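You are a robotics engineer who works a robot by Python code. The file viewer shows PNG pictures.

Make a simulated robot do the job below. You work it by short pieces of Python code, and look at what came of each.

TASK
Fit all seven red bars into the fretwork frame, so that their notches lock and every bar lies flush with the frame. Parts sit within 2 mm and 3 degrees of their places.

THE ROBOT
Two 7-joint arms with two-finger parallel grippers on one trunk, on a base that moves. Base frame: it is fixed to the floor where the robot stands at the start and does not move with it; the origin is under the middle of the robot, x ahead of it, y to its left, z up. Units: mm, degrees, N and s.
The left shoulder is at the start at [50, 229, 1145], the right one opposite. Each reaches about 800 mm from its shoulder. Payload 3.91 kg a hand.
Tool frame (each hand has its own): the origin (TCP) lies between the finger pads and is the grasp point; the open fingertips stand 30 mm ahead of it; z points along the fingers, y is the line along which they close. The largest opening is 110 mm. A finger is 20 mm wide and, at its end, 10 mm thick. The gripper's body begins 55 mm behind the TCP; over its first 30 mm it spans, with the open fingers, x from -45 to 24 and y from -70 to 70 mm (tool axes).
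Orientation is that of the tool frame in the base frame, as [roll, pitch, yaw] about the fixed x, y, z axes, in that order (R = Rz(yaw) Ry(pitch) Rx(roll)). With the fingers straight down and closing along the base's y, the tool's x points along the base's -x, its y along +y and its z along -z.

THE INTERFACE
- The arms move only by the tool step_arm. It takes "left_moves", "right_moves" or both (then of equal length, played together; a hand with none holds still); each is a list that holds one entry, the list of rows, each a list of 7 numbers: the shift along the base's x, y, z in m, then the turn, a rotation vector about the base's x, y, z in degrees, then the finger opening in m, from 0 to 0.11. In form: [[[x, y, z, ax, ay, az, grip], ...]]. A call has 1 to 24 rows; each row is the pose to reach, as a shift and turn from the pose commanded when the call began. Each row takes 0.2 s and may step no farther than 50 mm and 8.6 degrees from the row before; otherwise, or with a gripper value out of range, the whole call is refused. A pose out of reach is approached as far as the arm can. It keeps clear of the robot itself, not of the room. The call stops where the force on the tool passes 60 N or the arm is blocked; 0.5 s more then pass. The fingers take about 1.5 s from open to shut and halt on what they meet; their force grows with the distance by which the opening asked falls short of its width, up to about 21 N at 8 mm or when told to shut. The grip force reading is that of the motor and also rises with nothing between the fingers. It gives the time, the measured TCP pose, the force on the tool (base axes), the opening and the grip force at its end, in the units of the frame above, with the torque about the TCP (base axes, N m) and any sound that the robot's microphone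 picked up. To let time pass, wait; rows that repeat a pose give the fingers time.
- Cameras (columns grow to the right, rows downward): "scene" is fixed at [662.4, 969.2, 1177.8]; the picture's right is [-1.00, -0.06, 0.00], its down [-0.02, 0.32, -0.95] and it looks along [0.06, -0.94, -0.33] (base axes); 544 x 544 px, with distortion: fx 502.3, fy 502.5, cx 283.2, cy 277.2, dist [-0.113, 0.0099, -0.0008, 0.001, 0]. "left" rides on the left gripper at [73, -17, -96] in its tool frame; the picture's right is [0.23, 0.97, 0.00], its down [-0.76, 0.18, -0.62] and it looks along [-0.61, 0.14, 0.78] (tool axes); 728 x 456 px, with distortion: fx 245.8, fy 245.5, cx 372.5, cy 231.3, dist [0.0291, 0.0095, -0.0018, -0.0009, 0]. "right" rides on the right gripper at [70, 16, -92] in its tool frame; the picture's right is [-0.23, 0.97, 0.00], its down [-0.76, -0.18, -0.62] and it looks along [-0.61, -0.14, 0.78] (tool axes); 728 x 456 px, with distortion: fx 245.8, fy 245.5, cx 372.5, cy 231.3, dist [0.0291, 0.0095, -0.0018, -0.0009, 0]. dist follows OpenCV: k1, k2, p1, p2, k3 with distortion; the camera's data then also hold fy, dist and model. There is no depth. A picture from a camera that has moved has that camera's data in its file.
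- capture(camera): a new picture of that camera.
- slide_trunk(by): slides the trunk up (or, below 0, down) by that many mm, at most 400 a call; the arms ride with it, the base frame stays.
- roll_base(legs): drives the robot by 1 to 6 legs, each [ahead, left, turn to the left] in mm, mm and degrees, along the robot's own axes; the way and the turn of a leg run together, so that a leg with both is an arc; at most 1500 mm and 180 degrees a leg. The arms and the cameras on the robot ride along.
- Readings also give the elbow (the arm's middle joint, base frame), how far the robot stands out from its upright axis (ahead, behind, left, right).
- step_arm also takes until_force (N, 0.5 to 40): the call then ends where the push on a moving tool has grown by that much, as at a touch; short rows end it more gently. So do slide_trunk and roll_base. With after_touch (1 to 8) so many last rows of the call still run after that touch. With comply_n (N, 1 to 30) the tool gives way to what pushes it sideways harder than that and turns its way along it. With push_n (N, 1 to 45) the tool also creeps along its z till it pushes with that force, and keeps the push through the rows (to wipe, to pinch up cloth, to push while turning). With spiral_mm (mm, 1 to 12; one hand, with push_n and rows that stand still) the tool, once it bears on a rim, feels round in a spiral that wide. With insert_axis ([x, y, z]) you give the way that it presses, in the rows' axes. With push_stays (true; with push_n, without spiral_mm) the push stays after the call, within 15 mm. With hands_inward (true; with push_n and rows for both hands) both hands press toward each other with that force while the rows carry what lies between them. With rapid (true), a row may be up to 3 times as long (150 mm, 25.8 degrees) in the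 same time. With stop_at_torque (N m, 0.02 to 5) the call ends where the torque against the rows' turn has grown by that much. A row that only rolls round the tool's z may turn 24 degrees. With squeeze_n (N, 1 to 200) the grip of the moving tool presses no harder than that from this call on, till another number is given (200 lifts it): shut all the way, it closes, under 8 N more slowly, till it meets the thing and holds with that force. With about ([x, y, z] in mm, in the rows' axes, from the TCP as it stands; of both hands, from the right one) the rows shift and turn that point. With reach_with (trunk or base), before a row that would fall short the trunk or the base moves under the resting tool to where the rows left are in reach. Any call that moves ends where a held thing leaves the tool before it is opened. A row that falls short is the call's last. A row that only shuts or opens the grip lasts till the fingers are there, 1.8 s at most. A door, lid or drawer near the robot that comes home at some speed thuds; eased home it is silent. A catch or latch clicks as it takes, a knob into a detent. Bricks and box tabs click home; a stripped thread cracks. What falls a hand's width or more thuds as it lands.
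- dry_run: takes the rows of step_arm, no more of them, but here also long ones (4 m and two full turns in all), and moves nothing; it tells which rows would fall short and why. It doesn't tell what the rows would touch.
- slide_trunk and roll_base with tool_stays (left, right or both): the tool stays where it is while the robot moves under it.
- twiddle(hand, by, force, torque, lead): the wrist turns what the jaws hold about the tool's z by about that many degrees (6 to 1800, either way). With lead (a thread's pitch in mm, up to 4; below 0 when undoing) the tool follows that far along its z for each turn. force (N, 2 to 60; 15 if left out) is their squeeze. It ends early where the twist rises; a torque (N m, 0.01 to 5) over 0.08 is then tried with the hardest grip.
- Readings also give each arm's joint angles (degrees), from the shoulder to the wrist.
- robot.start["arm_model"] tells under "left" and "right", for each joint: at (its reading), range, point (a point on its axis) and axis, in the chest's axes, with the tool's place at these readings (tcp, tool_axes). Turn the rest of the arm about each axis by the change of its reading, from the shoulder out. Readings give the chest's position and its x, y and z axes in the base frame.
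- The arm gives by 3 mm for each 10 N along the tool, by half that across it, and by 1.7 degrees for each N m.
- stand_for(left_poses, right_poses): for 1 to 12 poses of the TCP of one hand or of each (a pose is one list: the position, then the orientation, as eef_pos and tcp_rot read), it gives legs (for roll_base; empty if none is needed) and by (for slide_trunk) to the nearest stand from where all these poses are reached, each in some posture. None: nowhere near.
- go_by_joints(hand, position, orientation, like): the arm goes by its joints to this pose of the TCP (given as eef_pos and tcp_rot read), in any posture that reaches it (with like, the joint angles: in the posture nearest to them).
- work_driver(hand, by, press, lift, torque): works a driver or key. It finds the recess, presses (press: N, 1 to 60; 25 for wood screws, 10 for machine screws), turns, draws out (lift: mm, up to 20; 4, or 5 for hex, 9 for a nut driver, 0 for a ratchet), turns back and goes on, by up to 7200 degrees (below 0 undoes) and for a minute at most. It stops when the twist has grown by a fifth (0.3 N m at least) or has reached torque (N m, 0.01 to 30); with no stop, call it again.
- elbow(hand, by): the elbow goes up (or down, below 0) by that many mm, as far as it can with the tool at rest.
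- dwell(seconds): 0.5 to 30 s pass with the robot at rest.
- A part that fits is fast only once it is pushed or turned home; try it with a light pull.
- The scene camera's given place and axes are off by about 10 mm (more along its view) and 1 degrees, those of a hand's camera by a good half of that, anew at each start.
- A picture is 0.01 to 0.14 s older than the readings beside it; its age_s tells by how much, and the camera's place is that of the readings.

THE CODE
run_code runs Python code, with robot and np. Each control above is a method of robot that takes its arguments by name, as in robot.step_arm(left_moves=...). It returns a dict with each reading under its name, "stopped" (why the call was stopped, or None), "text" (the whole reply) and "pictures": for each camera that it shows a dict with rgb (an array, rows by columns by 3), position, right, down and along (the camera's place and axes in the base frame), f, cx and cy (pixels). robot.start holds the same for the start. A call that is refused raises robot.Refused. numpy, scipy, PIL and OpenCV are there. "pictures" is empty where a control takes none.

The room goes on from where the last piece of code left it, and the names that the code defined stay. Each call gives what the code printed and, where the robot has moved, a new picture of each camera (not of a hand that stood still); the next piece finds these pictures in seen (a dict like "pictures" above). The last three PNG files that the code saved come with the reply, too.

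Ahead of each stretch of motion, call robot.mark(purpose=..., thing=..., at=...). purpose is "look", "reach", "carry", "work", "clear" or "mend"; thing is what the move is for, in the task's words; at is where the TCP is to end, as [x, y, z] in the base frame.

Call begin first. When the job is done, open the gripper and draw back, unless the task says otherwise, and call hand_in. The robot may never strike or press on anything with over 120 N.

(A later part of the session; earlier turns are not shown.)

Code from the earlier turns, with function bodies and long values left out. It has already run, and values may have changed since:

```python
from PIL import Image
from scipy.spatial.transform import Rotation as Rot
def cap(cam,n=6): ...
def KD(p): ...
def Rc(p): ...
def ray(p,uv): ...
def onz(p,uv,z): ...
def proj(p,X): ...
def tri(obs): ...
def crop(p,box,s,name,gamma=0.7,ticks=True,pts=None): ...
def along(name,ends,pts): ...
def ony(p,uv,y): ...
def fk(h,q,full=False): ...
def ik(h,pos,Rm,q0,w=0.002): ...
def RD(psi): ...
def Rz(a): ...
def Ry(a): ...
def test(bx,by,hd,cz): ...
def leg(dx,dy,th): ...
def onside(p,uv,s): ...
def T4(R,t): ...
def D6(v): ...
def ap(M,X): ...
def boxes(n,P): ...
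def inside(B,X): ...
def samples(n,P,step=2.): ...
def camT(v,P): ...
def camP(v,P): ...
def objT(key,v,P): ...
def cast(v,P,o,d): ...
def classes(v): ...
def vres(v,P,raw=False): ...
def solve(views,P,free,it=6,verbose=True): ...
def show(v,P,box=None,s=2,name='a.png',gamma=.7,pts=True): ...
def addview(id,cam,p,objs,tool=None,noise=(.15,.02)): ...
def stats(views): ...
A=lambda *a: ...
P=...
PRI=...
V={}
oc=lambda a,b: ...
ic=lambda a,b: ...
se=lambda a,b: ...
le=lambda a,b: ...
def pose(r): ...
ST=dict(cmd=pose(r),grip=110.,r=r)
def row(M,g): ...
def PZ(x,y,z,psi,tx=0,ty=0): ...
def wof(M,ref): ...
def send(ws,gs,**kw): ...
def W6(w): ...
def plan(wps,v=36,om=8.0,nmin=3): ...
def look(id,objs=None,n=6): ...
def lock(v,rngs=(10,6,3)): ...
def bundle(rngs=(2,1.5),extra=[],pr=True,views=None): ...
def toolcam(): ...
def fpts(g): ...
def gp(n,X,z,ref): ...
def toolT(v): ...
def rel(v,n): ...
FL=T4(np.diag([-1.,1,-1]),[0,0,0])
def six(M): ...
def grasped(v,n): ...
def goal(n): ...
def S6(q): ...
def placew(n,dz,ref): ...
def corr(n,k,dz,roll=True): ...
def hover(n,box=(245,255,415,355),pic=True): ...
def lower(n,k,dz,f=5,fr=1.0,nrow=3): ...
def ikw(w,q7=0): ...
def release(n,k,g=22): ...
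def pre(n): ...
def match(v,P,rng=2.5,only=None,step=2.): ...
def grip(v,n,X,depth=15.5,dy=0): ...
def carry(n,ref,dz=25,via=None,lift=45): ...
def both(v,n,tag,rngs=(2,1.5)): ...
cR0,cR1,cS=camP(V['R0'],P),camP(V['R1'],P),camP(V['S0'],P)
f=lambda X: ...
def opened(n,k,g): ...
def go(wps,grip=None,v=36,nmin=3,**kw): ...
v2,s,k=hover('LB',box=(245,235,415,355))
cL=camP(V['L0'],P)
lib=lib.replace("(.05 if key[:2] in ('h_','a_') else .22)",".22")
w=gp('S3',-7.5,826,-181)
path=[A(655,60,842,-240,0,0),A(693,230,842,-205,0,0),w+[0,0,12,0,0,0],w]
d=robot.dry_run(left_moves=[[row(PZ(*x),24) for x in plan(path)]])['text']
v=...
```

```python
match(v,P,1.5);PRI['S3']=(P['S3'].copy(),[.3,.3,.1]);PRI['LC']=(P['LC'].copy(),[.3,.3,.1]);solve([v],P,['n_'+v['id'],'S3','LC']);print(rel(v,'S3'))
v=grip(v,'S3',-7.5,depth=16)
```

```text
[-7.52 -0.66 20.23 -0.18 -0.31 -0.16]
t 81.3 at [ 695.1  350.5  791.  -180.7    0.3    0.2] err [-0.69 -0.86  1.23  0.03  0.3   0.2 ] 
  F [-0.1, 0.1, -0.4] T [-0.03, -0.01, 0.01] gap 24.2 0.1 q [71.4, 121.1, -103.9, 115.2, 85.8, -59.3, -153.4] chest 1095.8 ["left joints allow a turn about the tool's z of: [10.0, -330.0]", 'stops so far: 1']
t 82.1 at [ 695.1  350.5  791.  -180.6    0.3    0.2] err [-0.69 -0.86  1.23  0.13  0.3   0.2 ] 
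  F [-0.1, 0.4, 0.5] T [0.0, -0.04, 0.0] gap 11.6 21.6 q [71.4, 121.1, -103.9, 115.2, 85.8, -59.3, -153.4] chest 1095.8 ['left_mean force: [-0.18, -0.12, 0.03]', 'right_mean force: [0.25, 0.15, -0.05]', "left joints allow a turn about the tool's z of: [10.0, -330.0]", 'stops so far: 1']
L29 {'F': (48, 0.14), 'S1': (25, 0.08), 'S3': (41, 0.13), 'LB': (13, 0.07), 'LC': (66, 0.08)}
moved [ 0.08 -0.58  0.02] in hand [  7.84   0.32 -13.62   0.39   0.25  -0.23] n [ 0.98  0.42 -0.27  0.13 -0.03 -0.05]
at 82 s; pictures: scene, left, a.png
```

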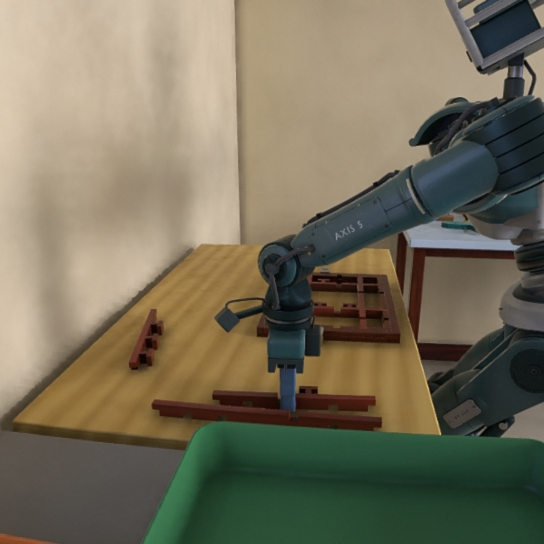

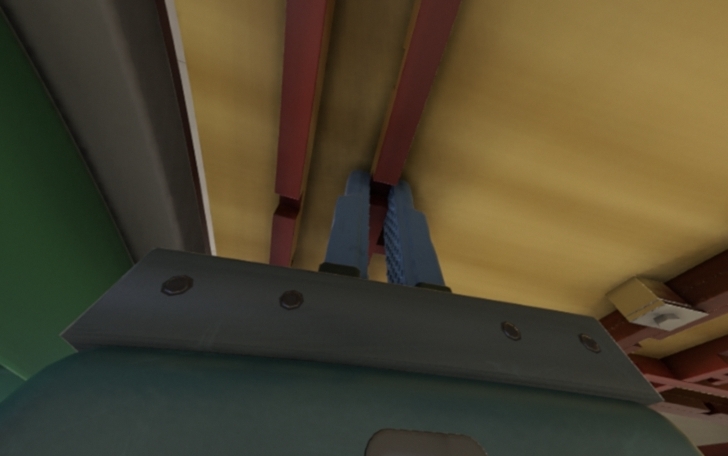

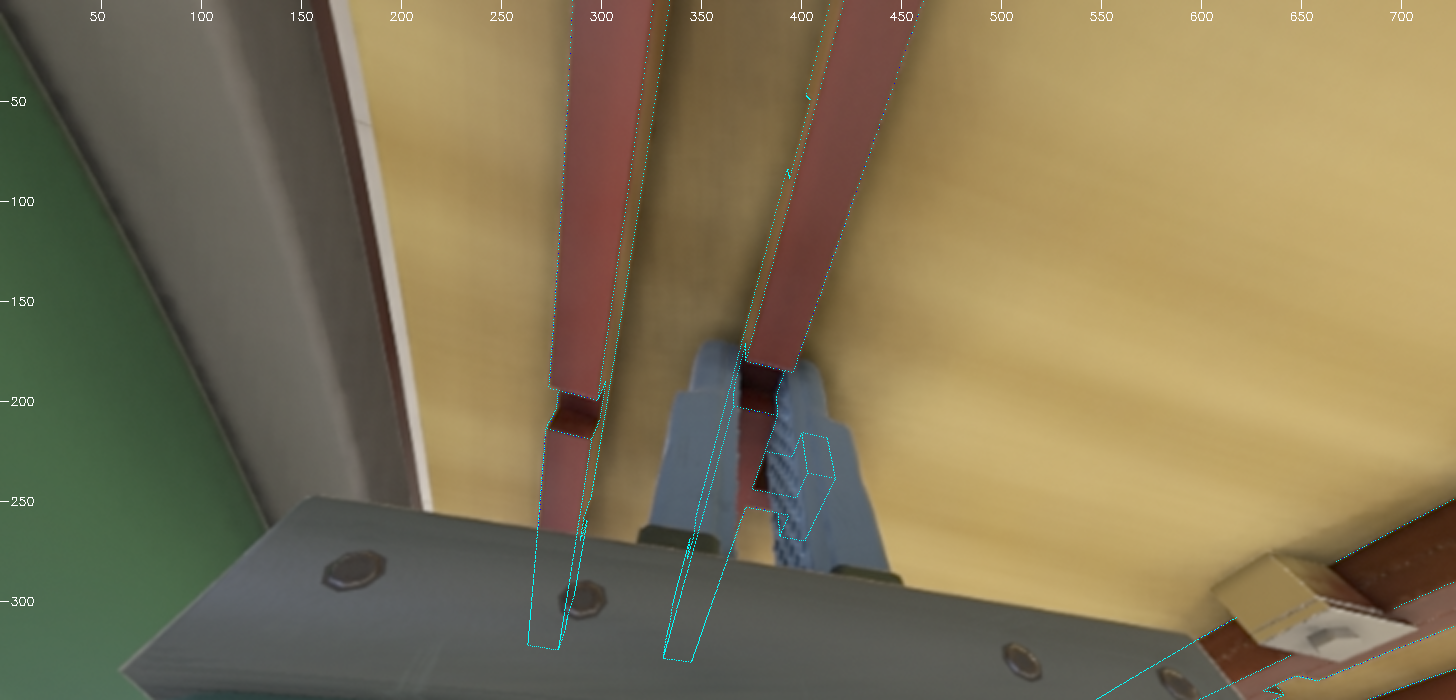

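```python
n='S3';P['h_S3'][3]=0;PRI['h_S3']=(P['h_S3'].copy(),[.25,.15,.25,.12,.12,.1])
robot.mark(purpose='carry',thing='third short red bar',at=list(map(float,placew(n,0,-4)[:3])))
r=robot.slide_trunk(by=45);print(r['stopped'],r['left_eef_pos'],r['left_tcp_rot'],r['chest position'],r['left_finger_gap'])
ST['r']=r;ST['w']=wof(pose(r),-181);ST['cmd']=PZ(*ST['w'])
w=placew(n,26,-4)-[1,0,0,0,0,0]
path=[A(705,290,853,-150,0,0),A(695,170,853,-85,0,0),A(635,70,840,-16,0,0),w+[0,0,11,0,0,0],w]
ws=plan(path);print(len(ws),max(ikw(x,ikq)[0][3] for x,ikq in zip(ws[-10:],np.linspace(30,95,10))))
go(path)
v2,s,k=hover('S3')
```

```text
None [694.9, 351.7, 835.7] [-179.7, 0.2, -0.6] [257.0, -20.8, 1140.2] 11.6
26 140.14320126858084
t 86.2 at [695.   174.7  852.9  -88.2    0.41  -0.19] err [-0.79 -0.35 -0.1  -0.12  0.41 -0.19] 
  F [-0.5, -0.8, 0.9] T [0.04, -0.01, 0.01] gap 11.6 21.0 q [71.2, 100.5, -94.8, 130.9, 76.5, -70.6, -22.4] chest 1137.7 ["left joints allow a turn about the tool's z of: [150.0, -190.0]", 'stops so far: 1']
t 89.1 at [620.9   58.9  816.    -3.5    0.3   -0.02] err [ 0.47  1.12 -0.43 -0.04  0.32  0.23] 
  F [-0.4, -1.0, -2.0] T [0.0, 0.03, -0.01] gap 11.6 21.4 q [68.1, 74.7, -101.1, 138.6, 61.0, -74.1, 98.3] chest 1140.3 ["left joints allow a turn about the tool's z of: [270.0, -70.0]", 'stops so far: 1']
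in_S1 [-0.11  0.49 -0.    0.02] [0.19 0.13]
in_S2 [-0.   -0.06 -0.03  0.1 ] [0.4  0.24]
in_LA [-0.27 -0.5  -0.07 -0.04] [0.16 0.2 ]
in_LB [-0.49 -0.   -0.    0.04] [0.19 0.4 ]
L30 {'F': (94, 0.08), 'S1': (68, 0.16), 'S2': (33, 0.18), 'S3': (32, 0.09), 'LA': (128, 0.16), 'LB': (31, 0.14), 'LC': (43, 0.06)}
sL30 {'S3': (14, 0.15)}
bar - goal [-1.19 -1.54 24.89  0.09  0.2  -0.21] sd [0.11 0.07 0.18 0.1  0.1  0.05] 
hand only  [-1.18 -1.47 24.87  0.08  0.2  -0.15] 
in hand [  7.75   0.15 -13.82  -0.     0.29  -0.33] cam sd [0.04 0.04 0.05 0.01 0.02 0.02]
n [ 0.16 -0.73  0.1  -0.09 -0.03  0.04]
at 89 s; pictures: scene, right, left, a.png, b.png
```

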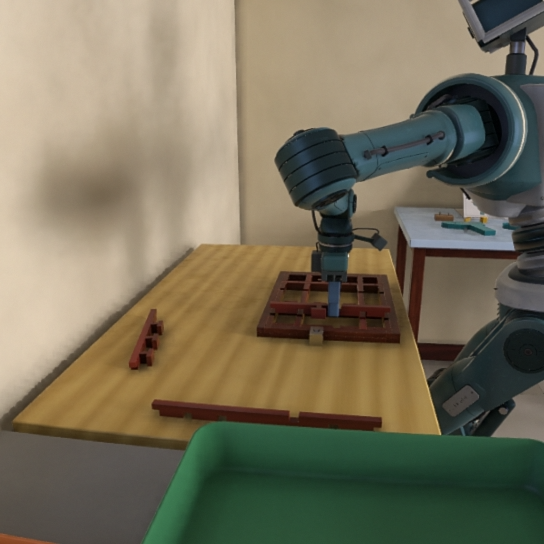

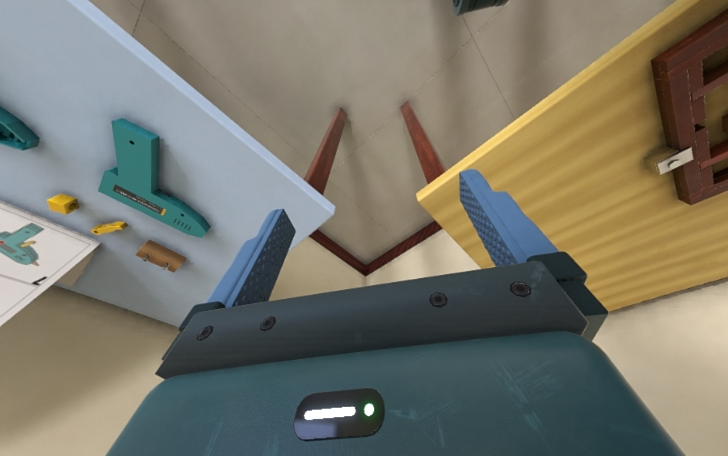

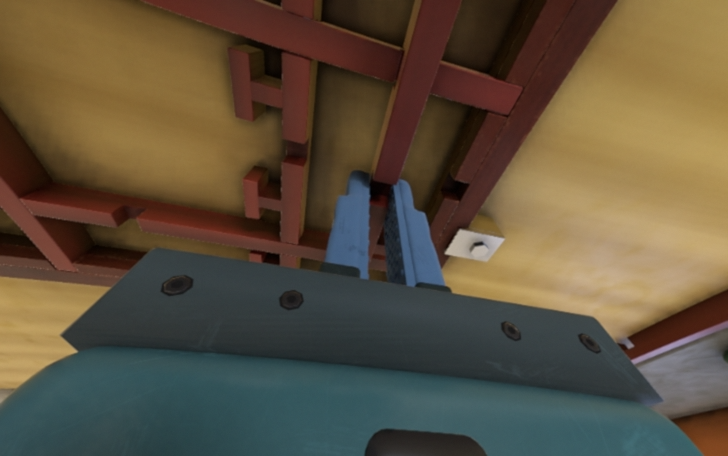

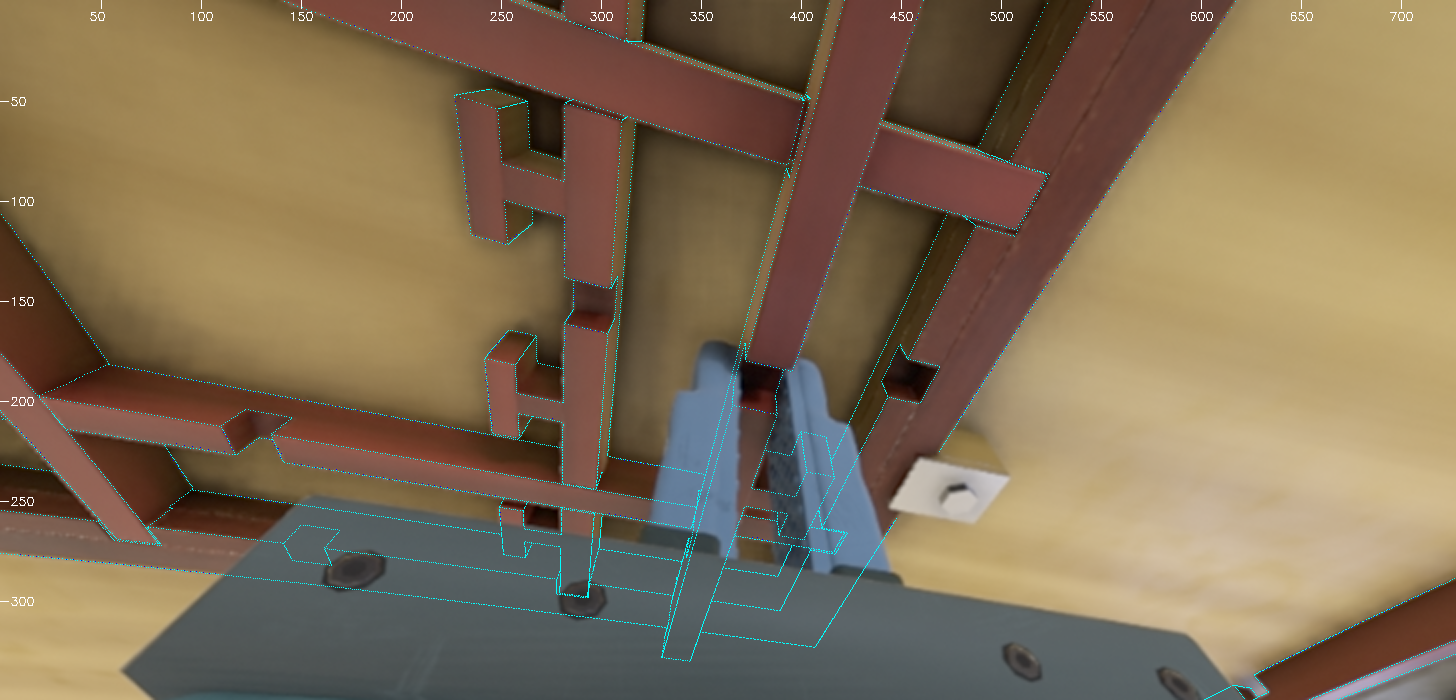

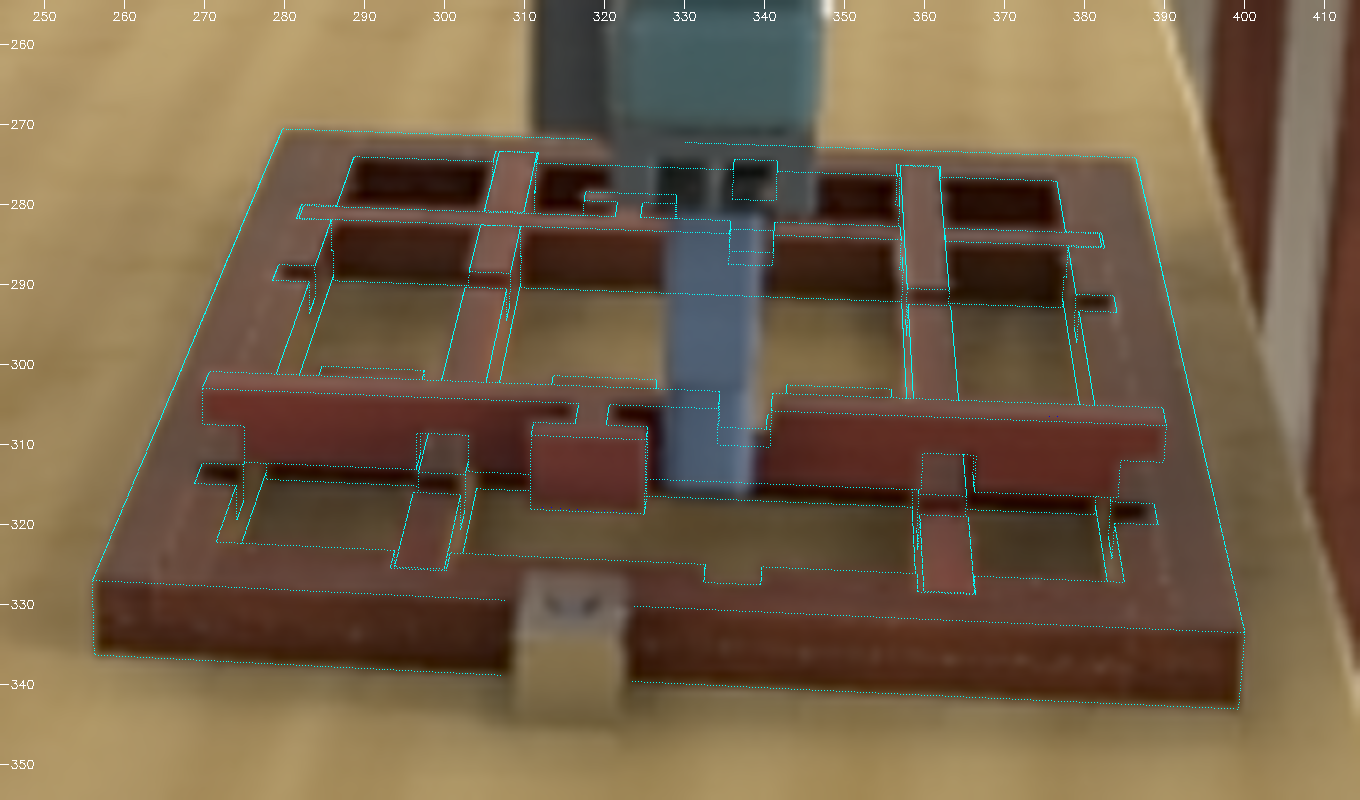

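```python
def aim(k,dx=0,dy=0,dyaw=0): P[k][:]=(P[k]+PRI[k][0])/2-[dx,dy,0,0,0,dyaw]
PRI['h_S3']=(P['h_S3'].copy(),[.05,.03,.05,.03,.03,.02])
aim(k,-.3,-.15,-.04)
lower('S3',k,12.5,fr=.85)
v2,s,k=hover('S3',pic=False)
```

```text
t 90.3 at [621.8   59.4  804.5   -3.5    0.3   -0.02] err [ 0.59  0.54  0.48 -0.16  0.33  0.4 ] 
  F [0.0, -0.6, 0.7] T [0.0, 0.01, 0.01] gap 11.6 21.0 q [66.6, 74.2, -101.9, 137.2, 59.2, -72.5, 98.2] chest 1140.3 ["left joints allow a turn about the tool's z of: [280.0, -70.0]", 'stops so far: 1']
in_S1 [-0.03  0.57  0.01  0.1 ] [0.19 0.14]
in_S2 [-0.    0.08 -0.01  0.01] [0.4  0.26]
in_LA [-0.17 -0.34 -0.06 -0.04] [0.17 0.21]
in_LB [-0.33 -0.   -0.    0.07] [0.2 0.4]
L31 {'F': (87, 0.07), 'S1': (66, 0.12), 'S2': (12, 0.07), 'S3': (28, 0.08), 'LA': (85, 0.13), 'LB': (23, 0.13), 'LC': (37, 0.02)}
sL31 {'S3': (51, 0.08)}
bar - goal [ 0.24 -0.03 13.06  0.08  0.23 -0.2 ] sd [0.09 0.07 0.13 0.1  0.08 0.05] 
hand only  [ 0.23  0.04 13.07  0.08  0.24 -0.13] 
in hand [  7.74   0.14 -13.83  -0.     0.29  -0.33] cam sd [0.04 0.03 0.04 0.01 0.02 0.02]
n [ 0.33  0.36  1.14 -0.01  0.01 -0.04]
at 90 s; pictures: scene, left
```

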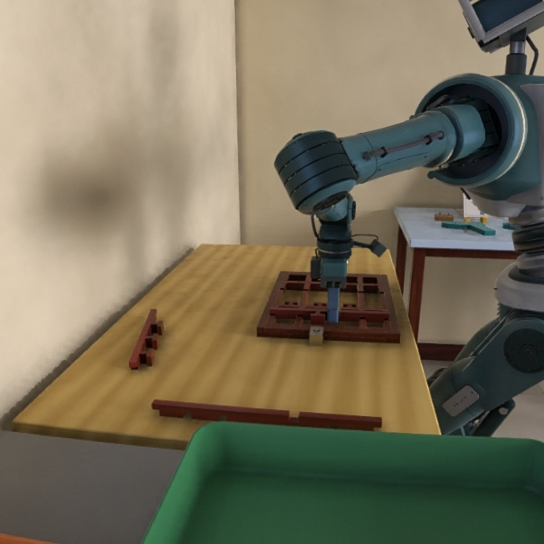

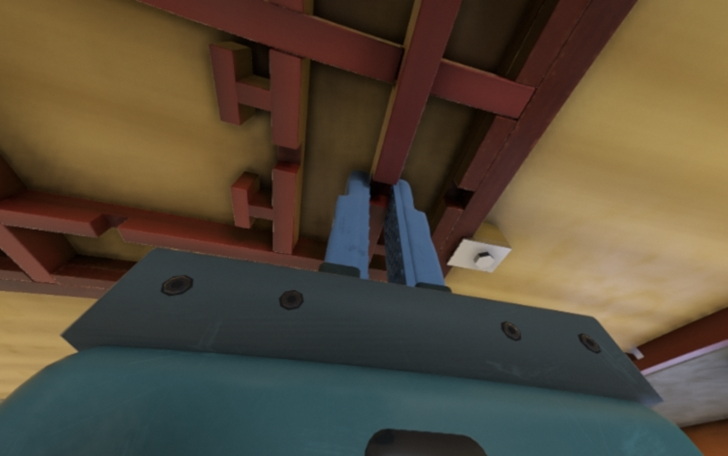

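```python
aim(k,-.25,-.1,-.02);P[k][4]=.1
lower('S3',k,-1.2,f=6,fr=.6,nrow=7)
v2,s,k=hover('S3')
```

```text
t 92.2 at [622.    57.8  791.3   -3.5    0.19  -0.11] err [ 1.1  -1.01  1.55 -0.24  0.22  0.37] 
  F [0.1, 0.8, 3.6] T [0.02, 0.0, 0.04] gap 11.6 21.2 q [64.8, 73.1, -102.6, 135.6, 57.0, -71.0, 98.6] chest 1140.4 ["left joints allow a turn about the tool's z of: [280.0, -70.0]", 'stops so far: 1']
in_S1 [-0.11  0.51 -0.01  0.09] [0.2  0.16]
in_S2 [ 0.  0. -0. -0.] [0.4  0.31]
in_LA [-0.23 -0.56 -0.06 -0.03] [0.17 0.22]
in_LB [-0.25  0.   -0.   -0.06] [0.2 0.4]
L32 {'F': (72, 0.08), 'S1': (64, 0.13), 'S2': (5, 0.12), 'S3': (25, 0.1), 'LA': (88, 0.13), 'LB': (29, 0.06), 'LC': (30, 0.06)}
sL32 {}
bar - goal [ 0.28 -0.4  -0.31  0.04  0.13 -0.18] sd [0.13 0.08 0.23 0.1  0.1  0.06] 
hand only  [ 0.29 -0.36 -0.25  0.05  0.12 -0.16] 
in hand [  7.73   0.13 -13.84  -0.     0.29  -0.33] cam sd [0.03 0.03 0.03 0.01 0.02 0.01]
n [ 1.14  1.11 -0.33 -0.05  0.13  0.05]
at 92 s; pictures: scene, left, a.png, b.png
```

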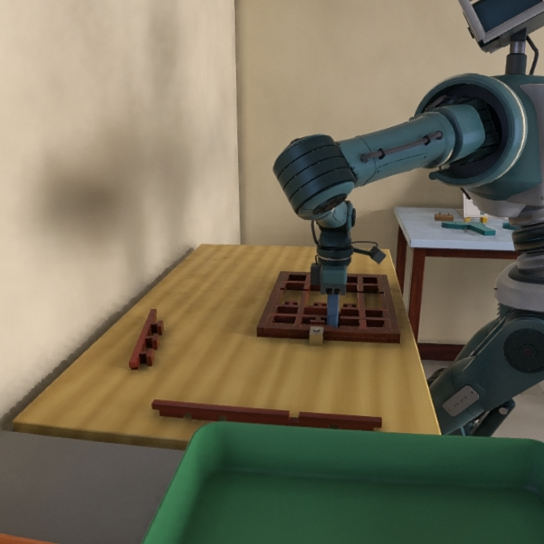

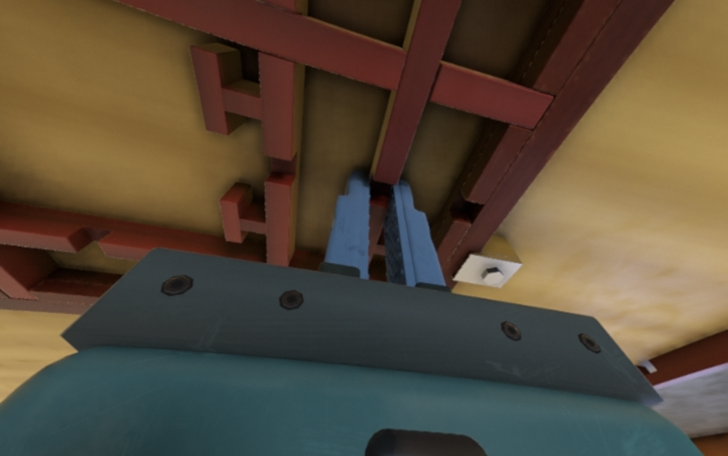

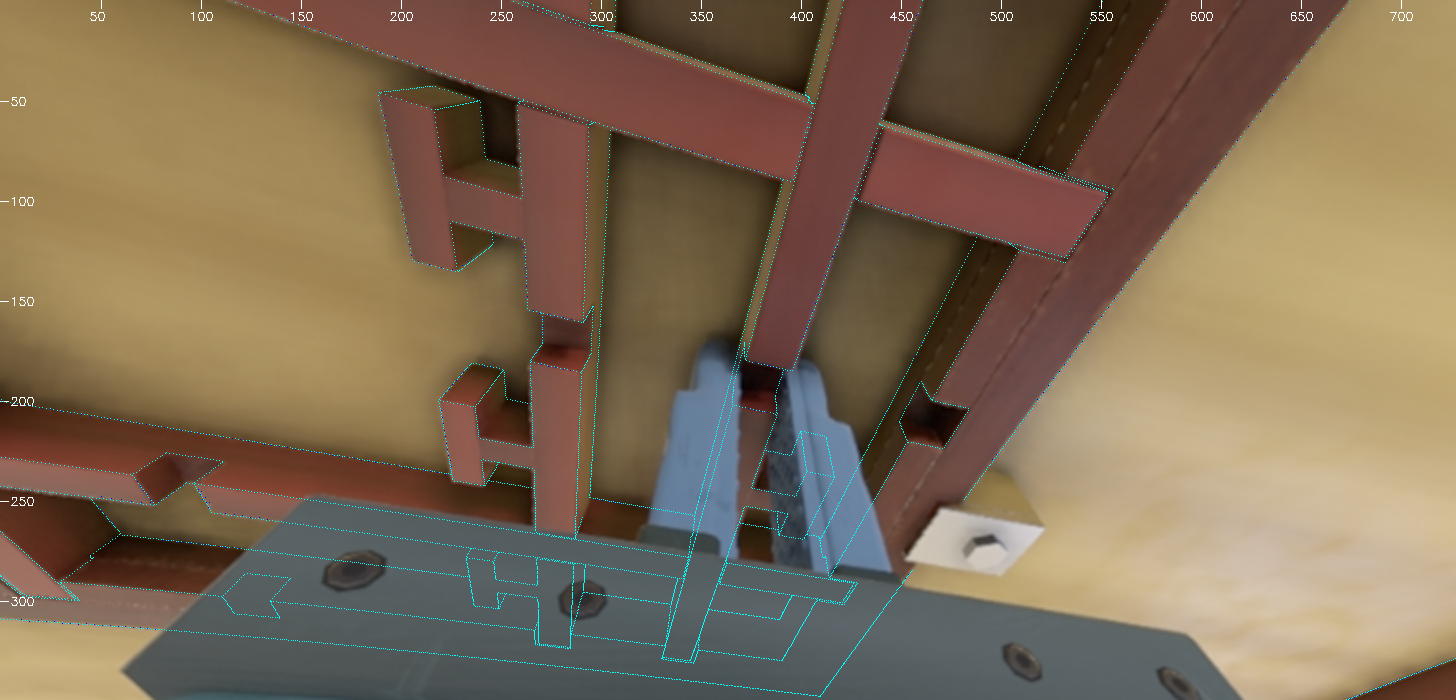

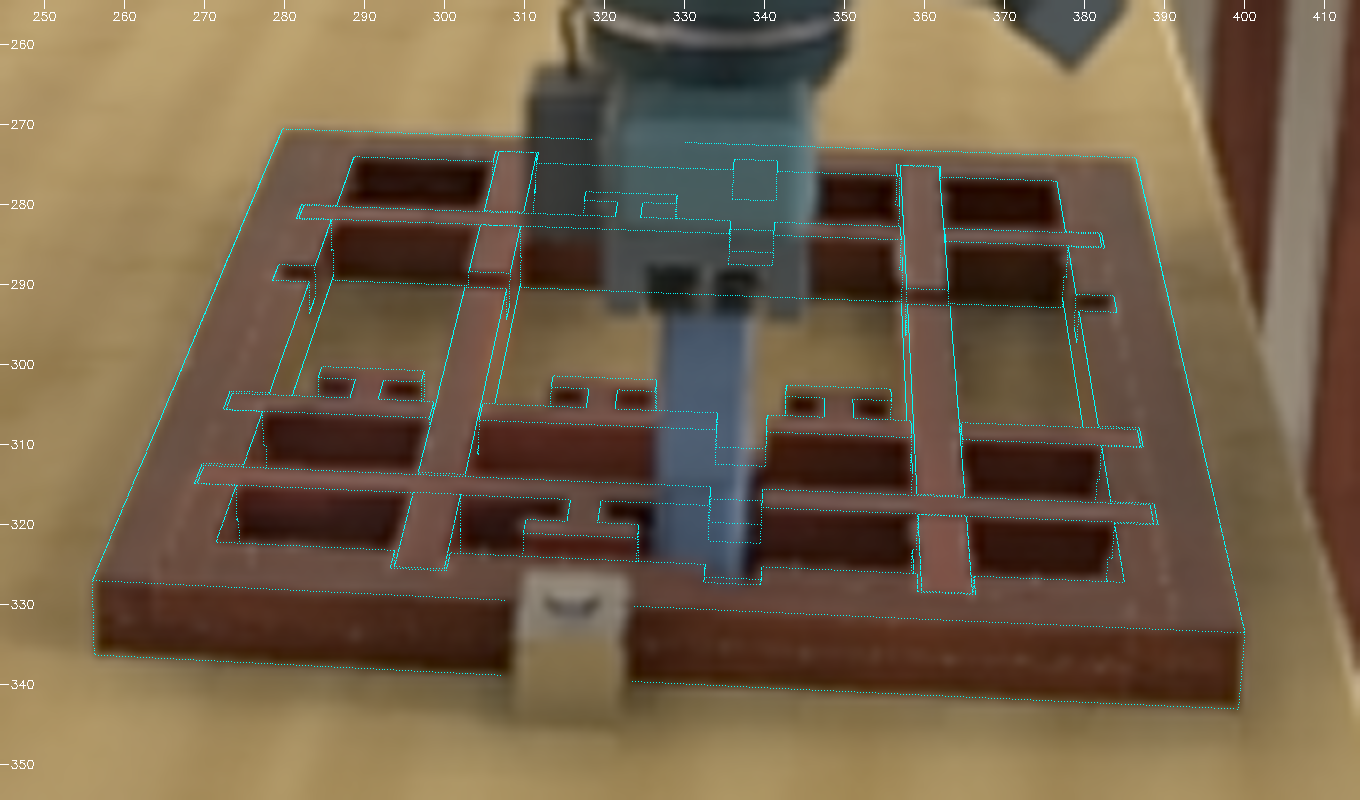

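```python
robot.mark(purpose='work',thing='third short red bar',at=list(map(float,ST['w'][:3]+[-.3,.7,.8])))
send([ST['w']+[-.3,.65,.8,.1,0,0]],[0])
v2,s,k=hover('S3',pic=False)
w=gp('LC',-18,826,-184)
path=[ST['w']+[0,0,42,0,0,0],A(690,215,850,-92,0,0),w+[0,0,16,0,0,0],w]
def row(M,g,psi=None):
    C=ST['cmd']; rv=Rot.from_matrix(M[:3,:3]@C[:3,:3].T).as_rotvec(degrees=True)
    if psi is not None and abs(psi-ST['w'][3])>170 and rv[2]*(psi-ST['w'][3])<0: rv=rv*(1-360/np.linalg.norm(rv))
    return [*map(float,(M[:3,3]-C[:3,3])/1000),*map(float,rv),float(g)/1000]
print(robot.dry_run(left_moves=[[row(PZ(*x),24,x[3]) for x in list(plan(path))[::2]+[w,w-[0,0,35,0,0,0]]]])['text'])
```

```text
t 92.7 at [621.3   60.2  792.2   -3.5   -0.01  -0.2 ] err [ 0.7   0.74  1.65 -0.34  0.02  0.28] 
  F [0.5, -1.9, -0.3] T [0.0, 0.03, -0.04] gap 11.6 21.0 q [64.7, 73.3, -102.6, 135.8, 56.8, -70.9, 98.7] chest 1140.3 ["left joints allow a turn about the tool's z of: [280.0, -70.0]", 'stops so far: 1']
in_S1 [-0.06  0.6   0.02  0.07] [0.2  0.16]
in_S2 [-0.    0.08 -0.01  0.01] [0.4  0.31]
in_LA [-0.35 -0.44 -0.07  0.02] [0.17 0.22]
in_LB [-0.09  0.   -0.   -0.04] [0.2 0.4]
L33 {'F': (71, 0.07), 'S1': (63, 0.12), 'S2': (4, 0.08), 'S3': (24, 0.17), 'LA': (86, 0.17), 'LB': (31, 0.17), 'LC': (30, 0.03)}
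sL33 {}
bar - goal [-0.32  0.03 -0.33 -0.05  0.12 -0.19] sd [0.13 0.08 0.23 0.1  0.1  0.06] 
hand only  [-0.32  0.08 -0.27 -0.05  0.1  -0.17] 
in hand [  7.73   0.13 -13.84  -0.     0.29  -0.33] cam sd [0.03 0.03 0.03 0.01 0.02 0.01]
n [ 1.16  0.08  0.67 -0.06  0.05 -0.  ]
every row is in reach
at 93 s; pictures: scene
```

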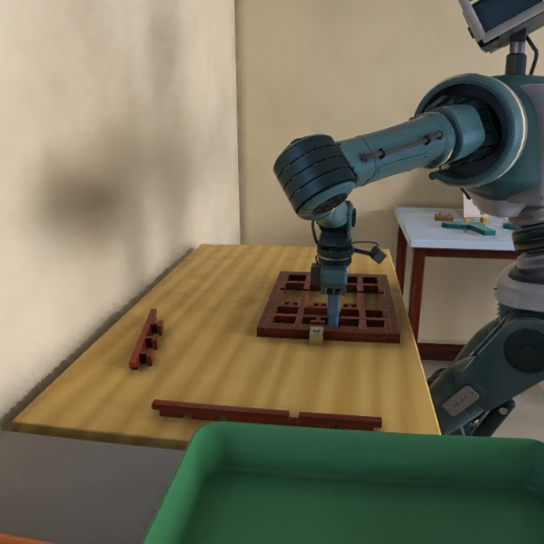

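```python
opened('S3',k,23)
robot.mark(purpose='reach',thing='third long red bar',at=[float(w[0]),float(w[1]),792])
go(path)
v=pre('LC')
```

```text
t 93.2 at [621.    60.5  791.9   -3.     0.09  -0.2 ] err [0.4  1.04 1.35 0.16 0.12 0.27] 
  F [0.3, 0.0, 0.2] T [-0.04, 0.03, -0.01] gap 23.4 0.0 q [64.6, 73.3, -102.6, 135.8, 56.8, -70.9, 99.2] chest 1140.3 ['left_mean force: [0.34, -0.19, 0.25]', 'right_mean force: [0.03, 0.12, -0.04]', "left joints allow a turn about the tool's z of: [280.0, -70.0]", 'stops so far: 1']
t 97.0 at [692.1  222.3  849.9  -96.5   -0.01  -0.1 ] err [ 0.72 -0.85 -0.09 -0.11 -0.01 -0.1 ] 
  F [-0.5, -0.1, 1.0] T [-0.01, 0.02, 0.01] gap 23.4 0.0 q [72.9, 109.0, -99.2, 129.5, 77.5, -67.0, -40.8] chest 1140.5 ["left joints allow a turn about the tool's z of: [130.0, -210.0]", 'stops so far: 1']
t 100.5 at [ 709.7   394.6   826.9  -184.4    -0.19    0.12] err [ 0.39 -0.73  0.9   0.26 -0.19  0.12] 
  F [1.1, 0.6, -0.7] T [-0.03, 0.02, 0.0] gap 23.4 0.1 q [69.8, 120.0, -104.8, 105.7, 91.8, -56.3, -167.7] chest 1140.0 ["left joints allow a turn about the tool's z of: [0.0, -340.0]", 'stops so far: 1']
L34 own offset [ 0.52 -0.04 -0.33 -0.03 -0.04  0.05]
L34 {'F': (61, 0.07), 'S1': (1, 0.3), 'S3': (13, 0.5), 'LB': (14, 0.27), 'LC': (94, 0.07)}
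tip in bar [ -16.92   -0.54   18.48 -179.8    -0.17    0.08]
at 101 s; pictures: scene, left, a.png
```

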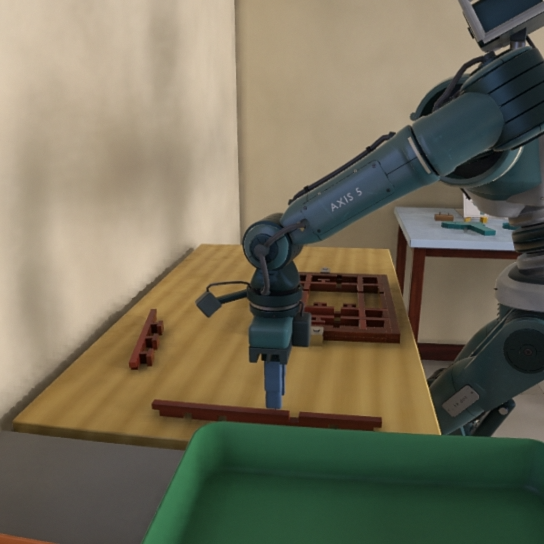

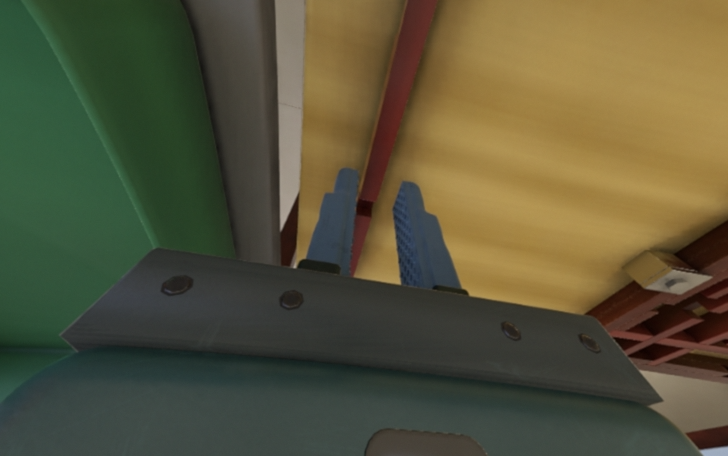

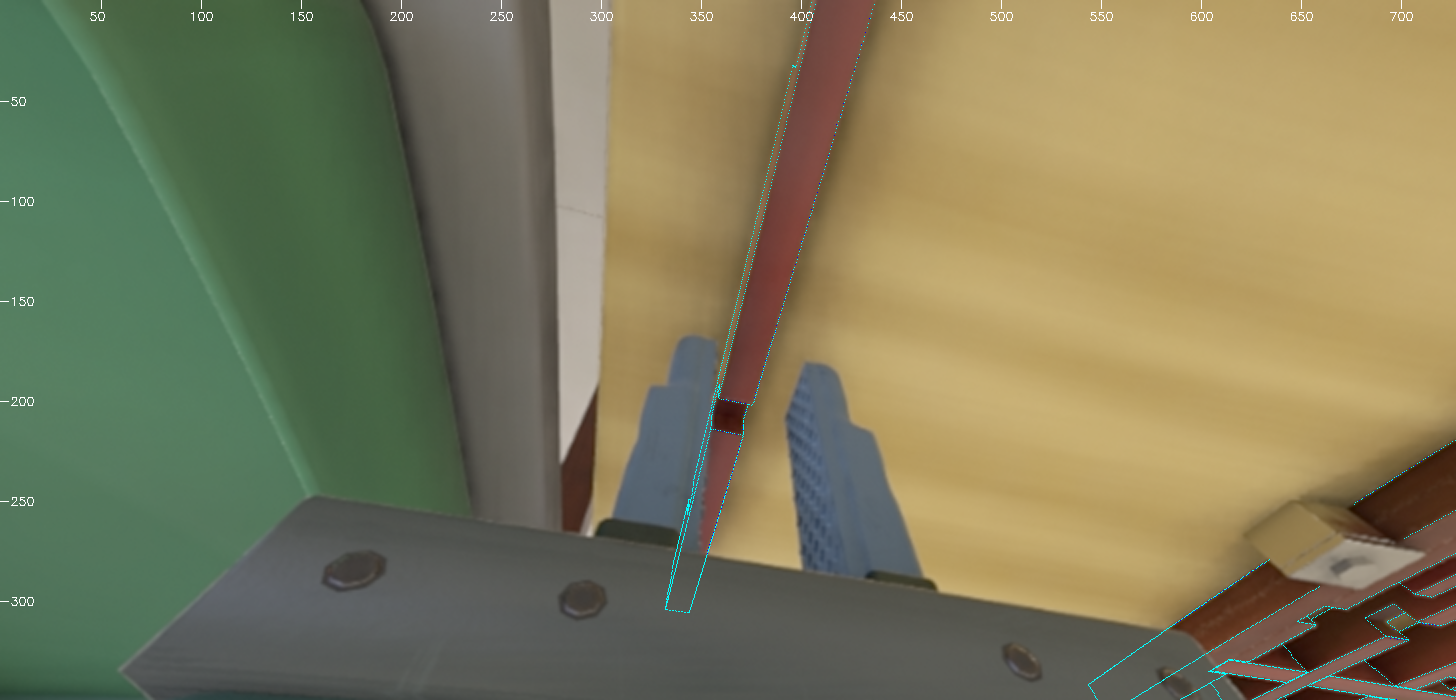

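```python
v=grip(v,'LC',-18,depth=15.5)
s=dict(id='sg',cam='scene',p=cap('scene',8),objs=v['objs'],strict=False)
match(s,P,1.5,only=['LC']);sd=solve([v,s],P,['n_'+v['id'],'LCg']);stats([v,s]);print(P['LCg']-P['LC'],sd,six(np.linalg.inv(toolT(v)@FL)@objT('LCg',v,P)))
```

```text
t 102.3 at [ 708.3   395.3   792.1  -185.     -0.19    0.12] err [ 0.02 -0.66  0.08 -0.13 -0.19  0.12] 
  F [0.1, 1.0, -0.6] T [0.0, -0.01, 0.03] gap 23.4 0.1 q [71.4, 116.3, -111.6, 102.7, 90.5, -50.9, -167.4] chest 1140.3 ["left joints allow a turn about the tool's z of: [0.0, -340.0]", 'stops so far: 1']
t 102.8 at [ 708.3   395.3   792.1  -185.     -0.19    0.12] err [ 0.02 -0.66  0.08 -0.13 -0.19  0.12] 
  F [-0.1, -0.1, 0.2] T [-0.03, 0.0, 0.01] gap 11.3 20.6 q [71.4, 116.3, -111.6, 102.6, 90.5, -50.9, -167.5] chest 1140.3 ['left_mean force: [-0.27, 0.1, 0.17]', 'right_mean force: [-0.07, 0.16, -0.01]', "left joints allow a turn about the tool's z of: [0.0, -340.0]", 'stops so far: 1']
L35 {'F': (28, 0.05), 'LC': (38, 0.1)}
moved [-0.54  0.07 -0.11] in hand [ -16.86    0.32  -14.45    0.15   -0.05 -179.73] n [ 0.54 -0.05 -0.6  -0.   -0.    0.01]
L35 {'F': (28, 0.05), 'LC': (38, 0.09)}
sg {'LC': (206, 0.07)}
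[ 0.42 -0.09 -0.03] {'n_L35': array([0.42, 0.14, 0.51, 0.08, 0.08, 0.06]), 'LCg': array([0.14, 0.08, 0.04])} [ -17.06    0.28  -14.24    0.17   -0.04 -179.71]
at 103 s; pictures: scene, left, a.png
```

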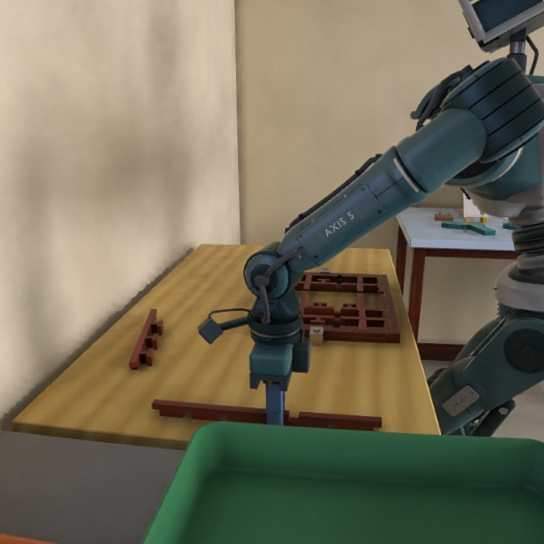

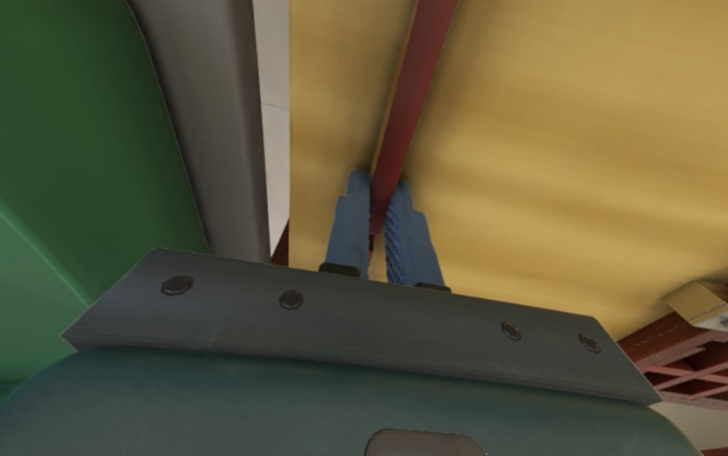

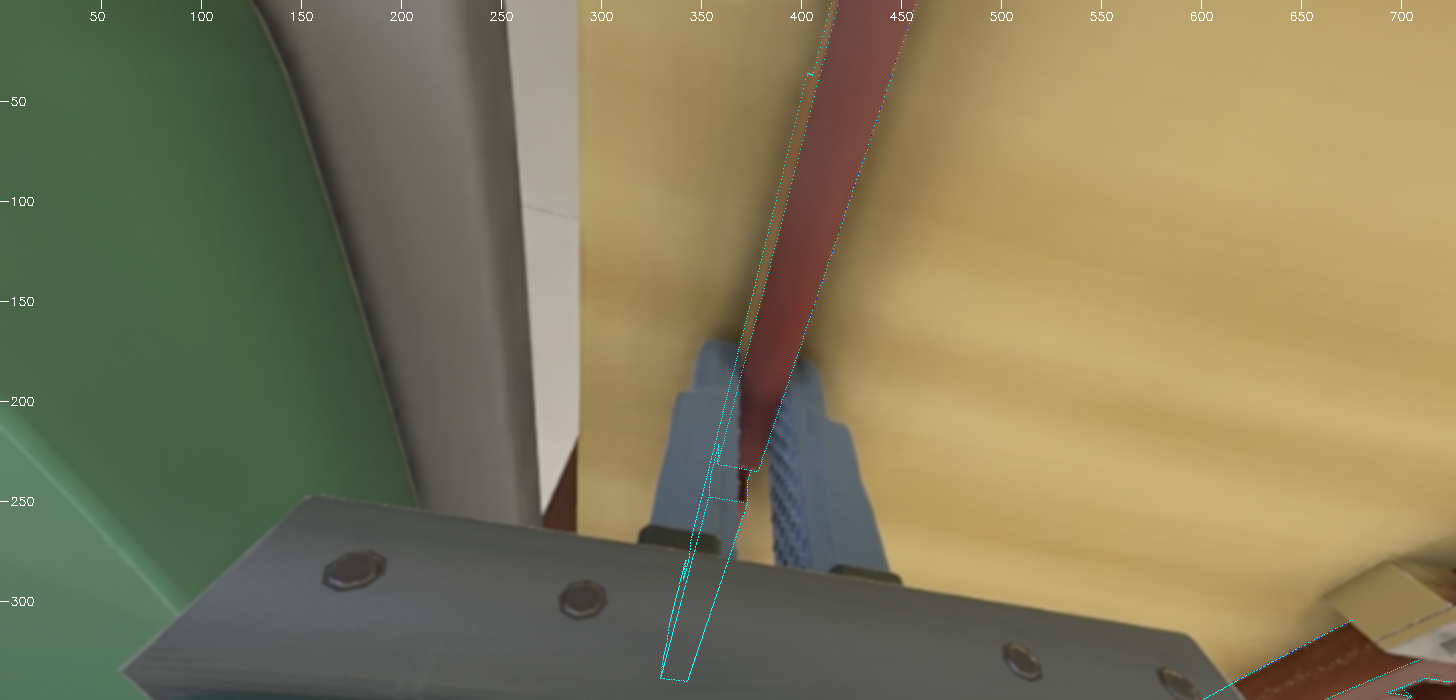

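```python
def zoomn(v,name):
    show(v,P,(388,15,428,60),18,name='t1.png');show(v,P,(356,218,396,263),18,name='t2.png')
    a=v['p']['avg'];s_=np.clip((a[...,0]*.8-a[...,1])*9+80,0,255);q=dict(avg=np.dstack([s_]*3))
    Image.fromarray(np.hstack([np.array(Image.open('t1.png')),crop(q,(388,15,428,60),18,None,1),np.array(Image.open('t2.png'))])).save(name)
    import os;os.remove('t1.png');os.remove('t2.png')
zoomn(v,'a.png')
```

```text
at 103 s; pictures: none, as the robot has not moved
```

View /workdir/runs/start0/a.png

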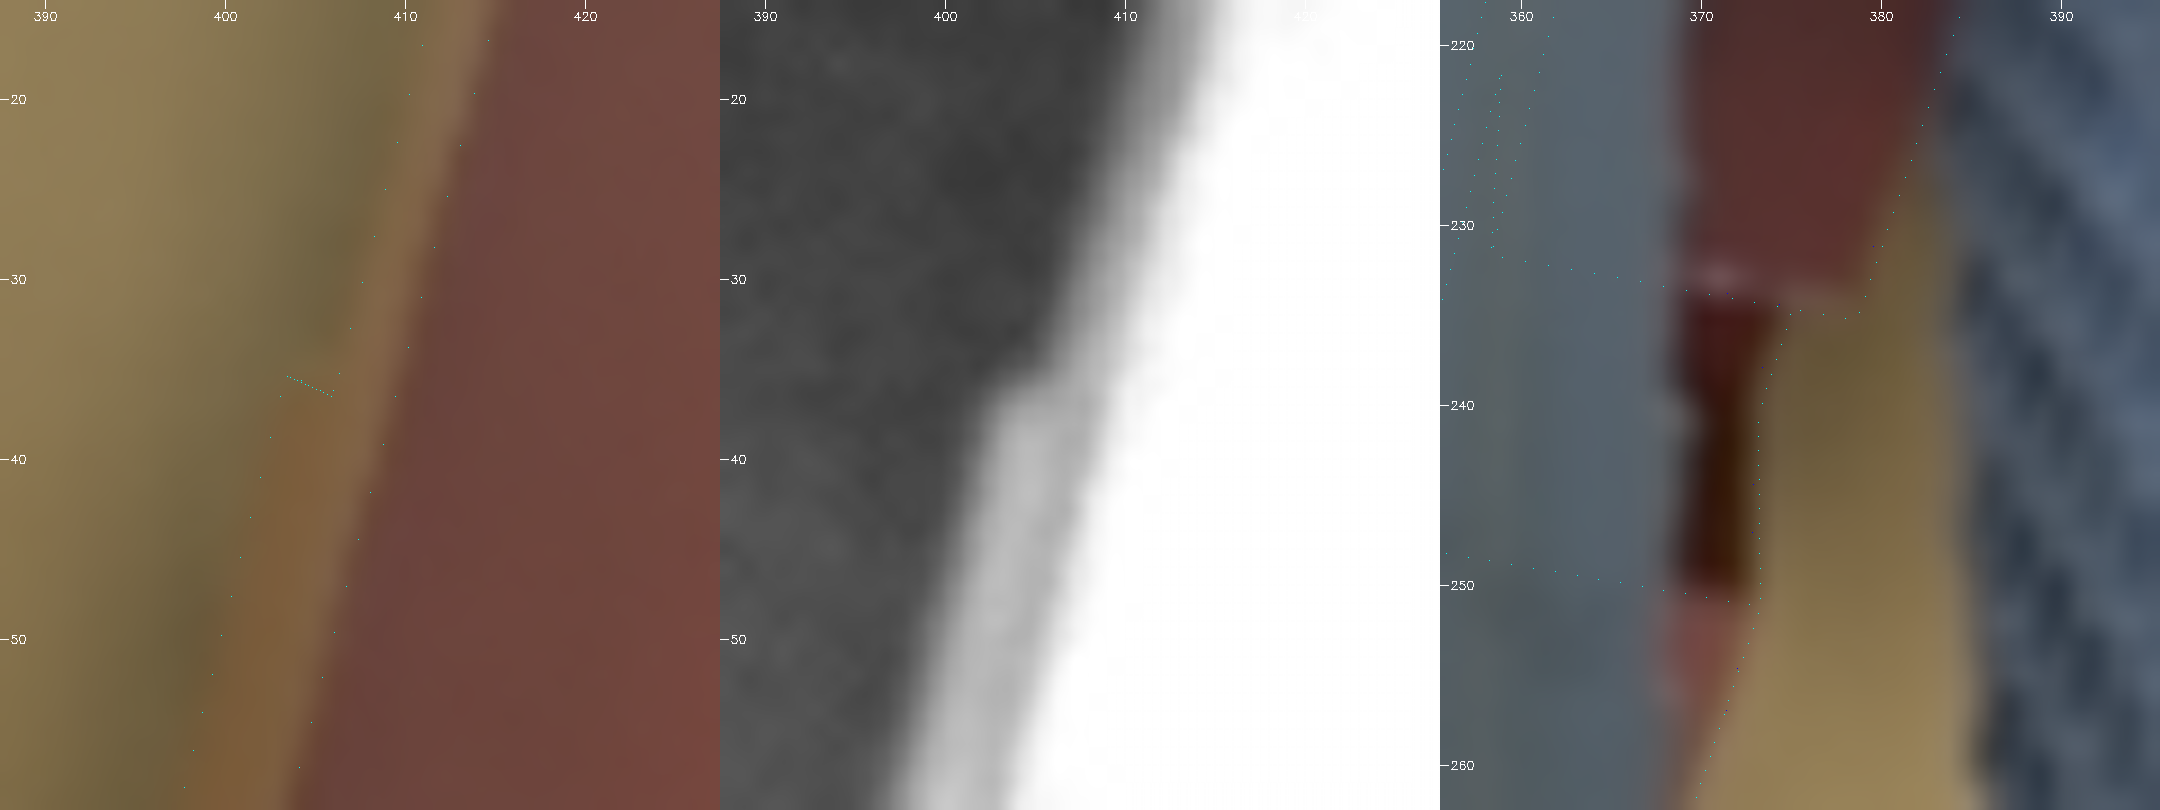

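```python
n='LC';P['h_LC'][:]=six(np.linalg.inv(toolT(v)@FL)@objT('LCg',v,P));PRI['h_LC']=(P['h_LC'].copy(),[.15,.15,.2,.1,.08,.25])
w=placew(n,26,-94)-[1,.3,0,0,0,0];w0=ST['w'].copy()
path=[w0+[0,0,48,0,0,0],A(700,200,856,-155,0,0),A(650,10,850,-110,0,0),w+[0,0,14,0,0,0],w]
d=robot.dry_run(left_moves=[[row(PZ(*x),0,x[3]) for x in list(plan(path))[-23:]+[w-[0,0,27,0,0,0]]]])['text'];print(d)
if 'every' in d:
    robot.mark(purpose='carry',thing='third long red bar',at=list(map(float,placew(n,0,-94)[:3])))
    go(path);v2,s,k=hover('LC',box=(245,235,415,355))
```

```text
every row is in reach
t 106.9 at [604.4  -66.8  817.3  -93.9   -0.02  -0.3 ] err [ 0.58 -0.47  0.21  0.08  0.03 -0.13] 
  F [-0.4, 0.3, -0.1] T [0.0, 0.0, 0.0] gap 11.2 21.2 q [67.8, 47.2, -94.6, 127.5, 64.9, -83.0, 21.4] chest 1139.0 ["left joints allow a turn about the tool's z of: [200.0, -170.0]", 'stops so far: 1']
in_S1 [ 0.15  0.19 -0.24 -0.02] [0.14 0.21]
in_S2 [ 0.    0.07 -0.01 -0.01] [0.4  0.24]
in_S3 [0. 0. 0. 0.] [0.4 0.4]
in_LA [-0.39 -0.31 -0.05 -0.09] [0.12 0.23]
in_LB [ 0.04  0.05 -0.    0.09] [0.1  0.23]
L36 {'F': (240, 0.13), 'S1': (74, 0.27), 'S2': (28, 0.17), 'LA': (113, 0.17), 'LB': (60, 0.15), 'LC': (30, 0.05)}
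sL36 {'LC': (70, 0.58)}
bar - goal [-0.8   0.06 25.08 -0.04 -0.04 -0.3 ] sd [0.07 0.17 0.22 0.1  0.1  0.05] 
hand only  [-0.8   0.03 25.12 -0.04 -0.03 -0.3 ] 
in hand [ -17.1     0.27  -14.3     0.17   -0.05 -179.9 ] cam sd [0.06 0.06 0.04 0.02 0.02 0.02]
n [-0.56  0.08  0.68 -0.05  0.02 -0.08]
at 107 s; pictures: scene, left, a.png, b.png
```

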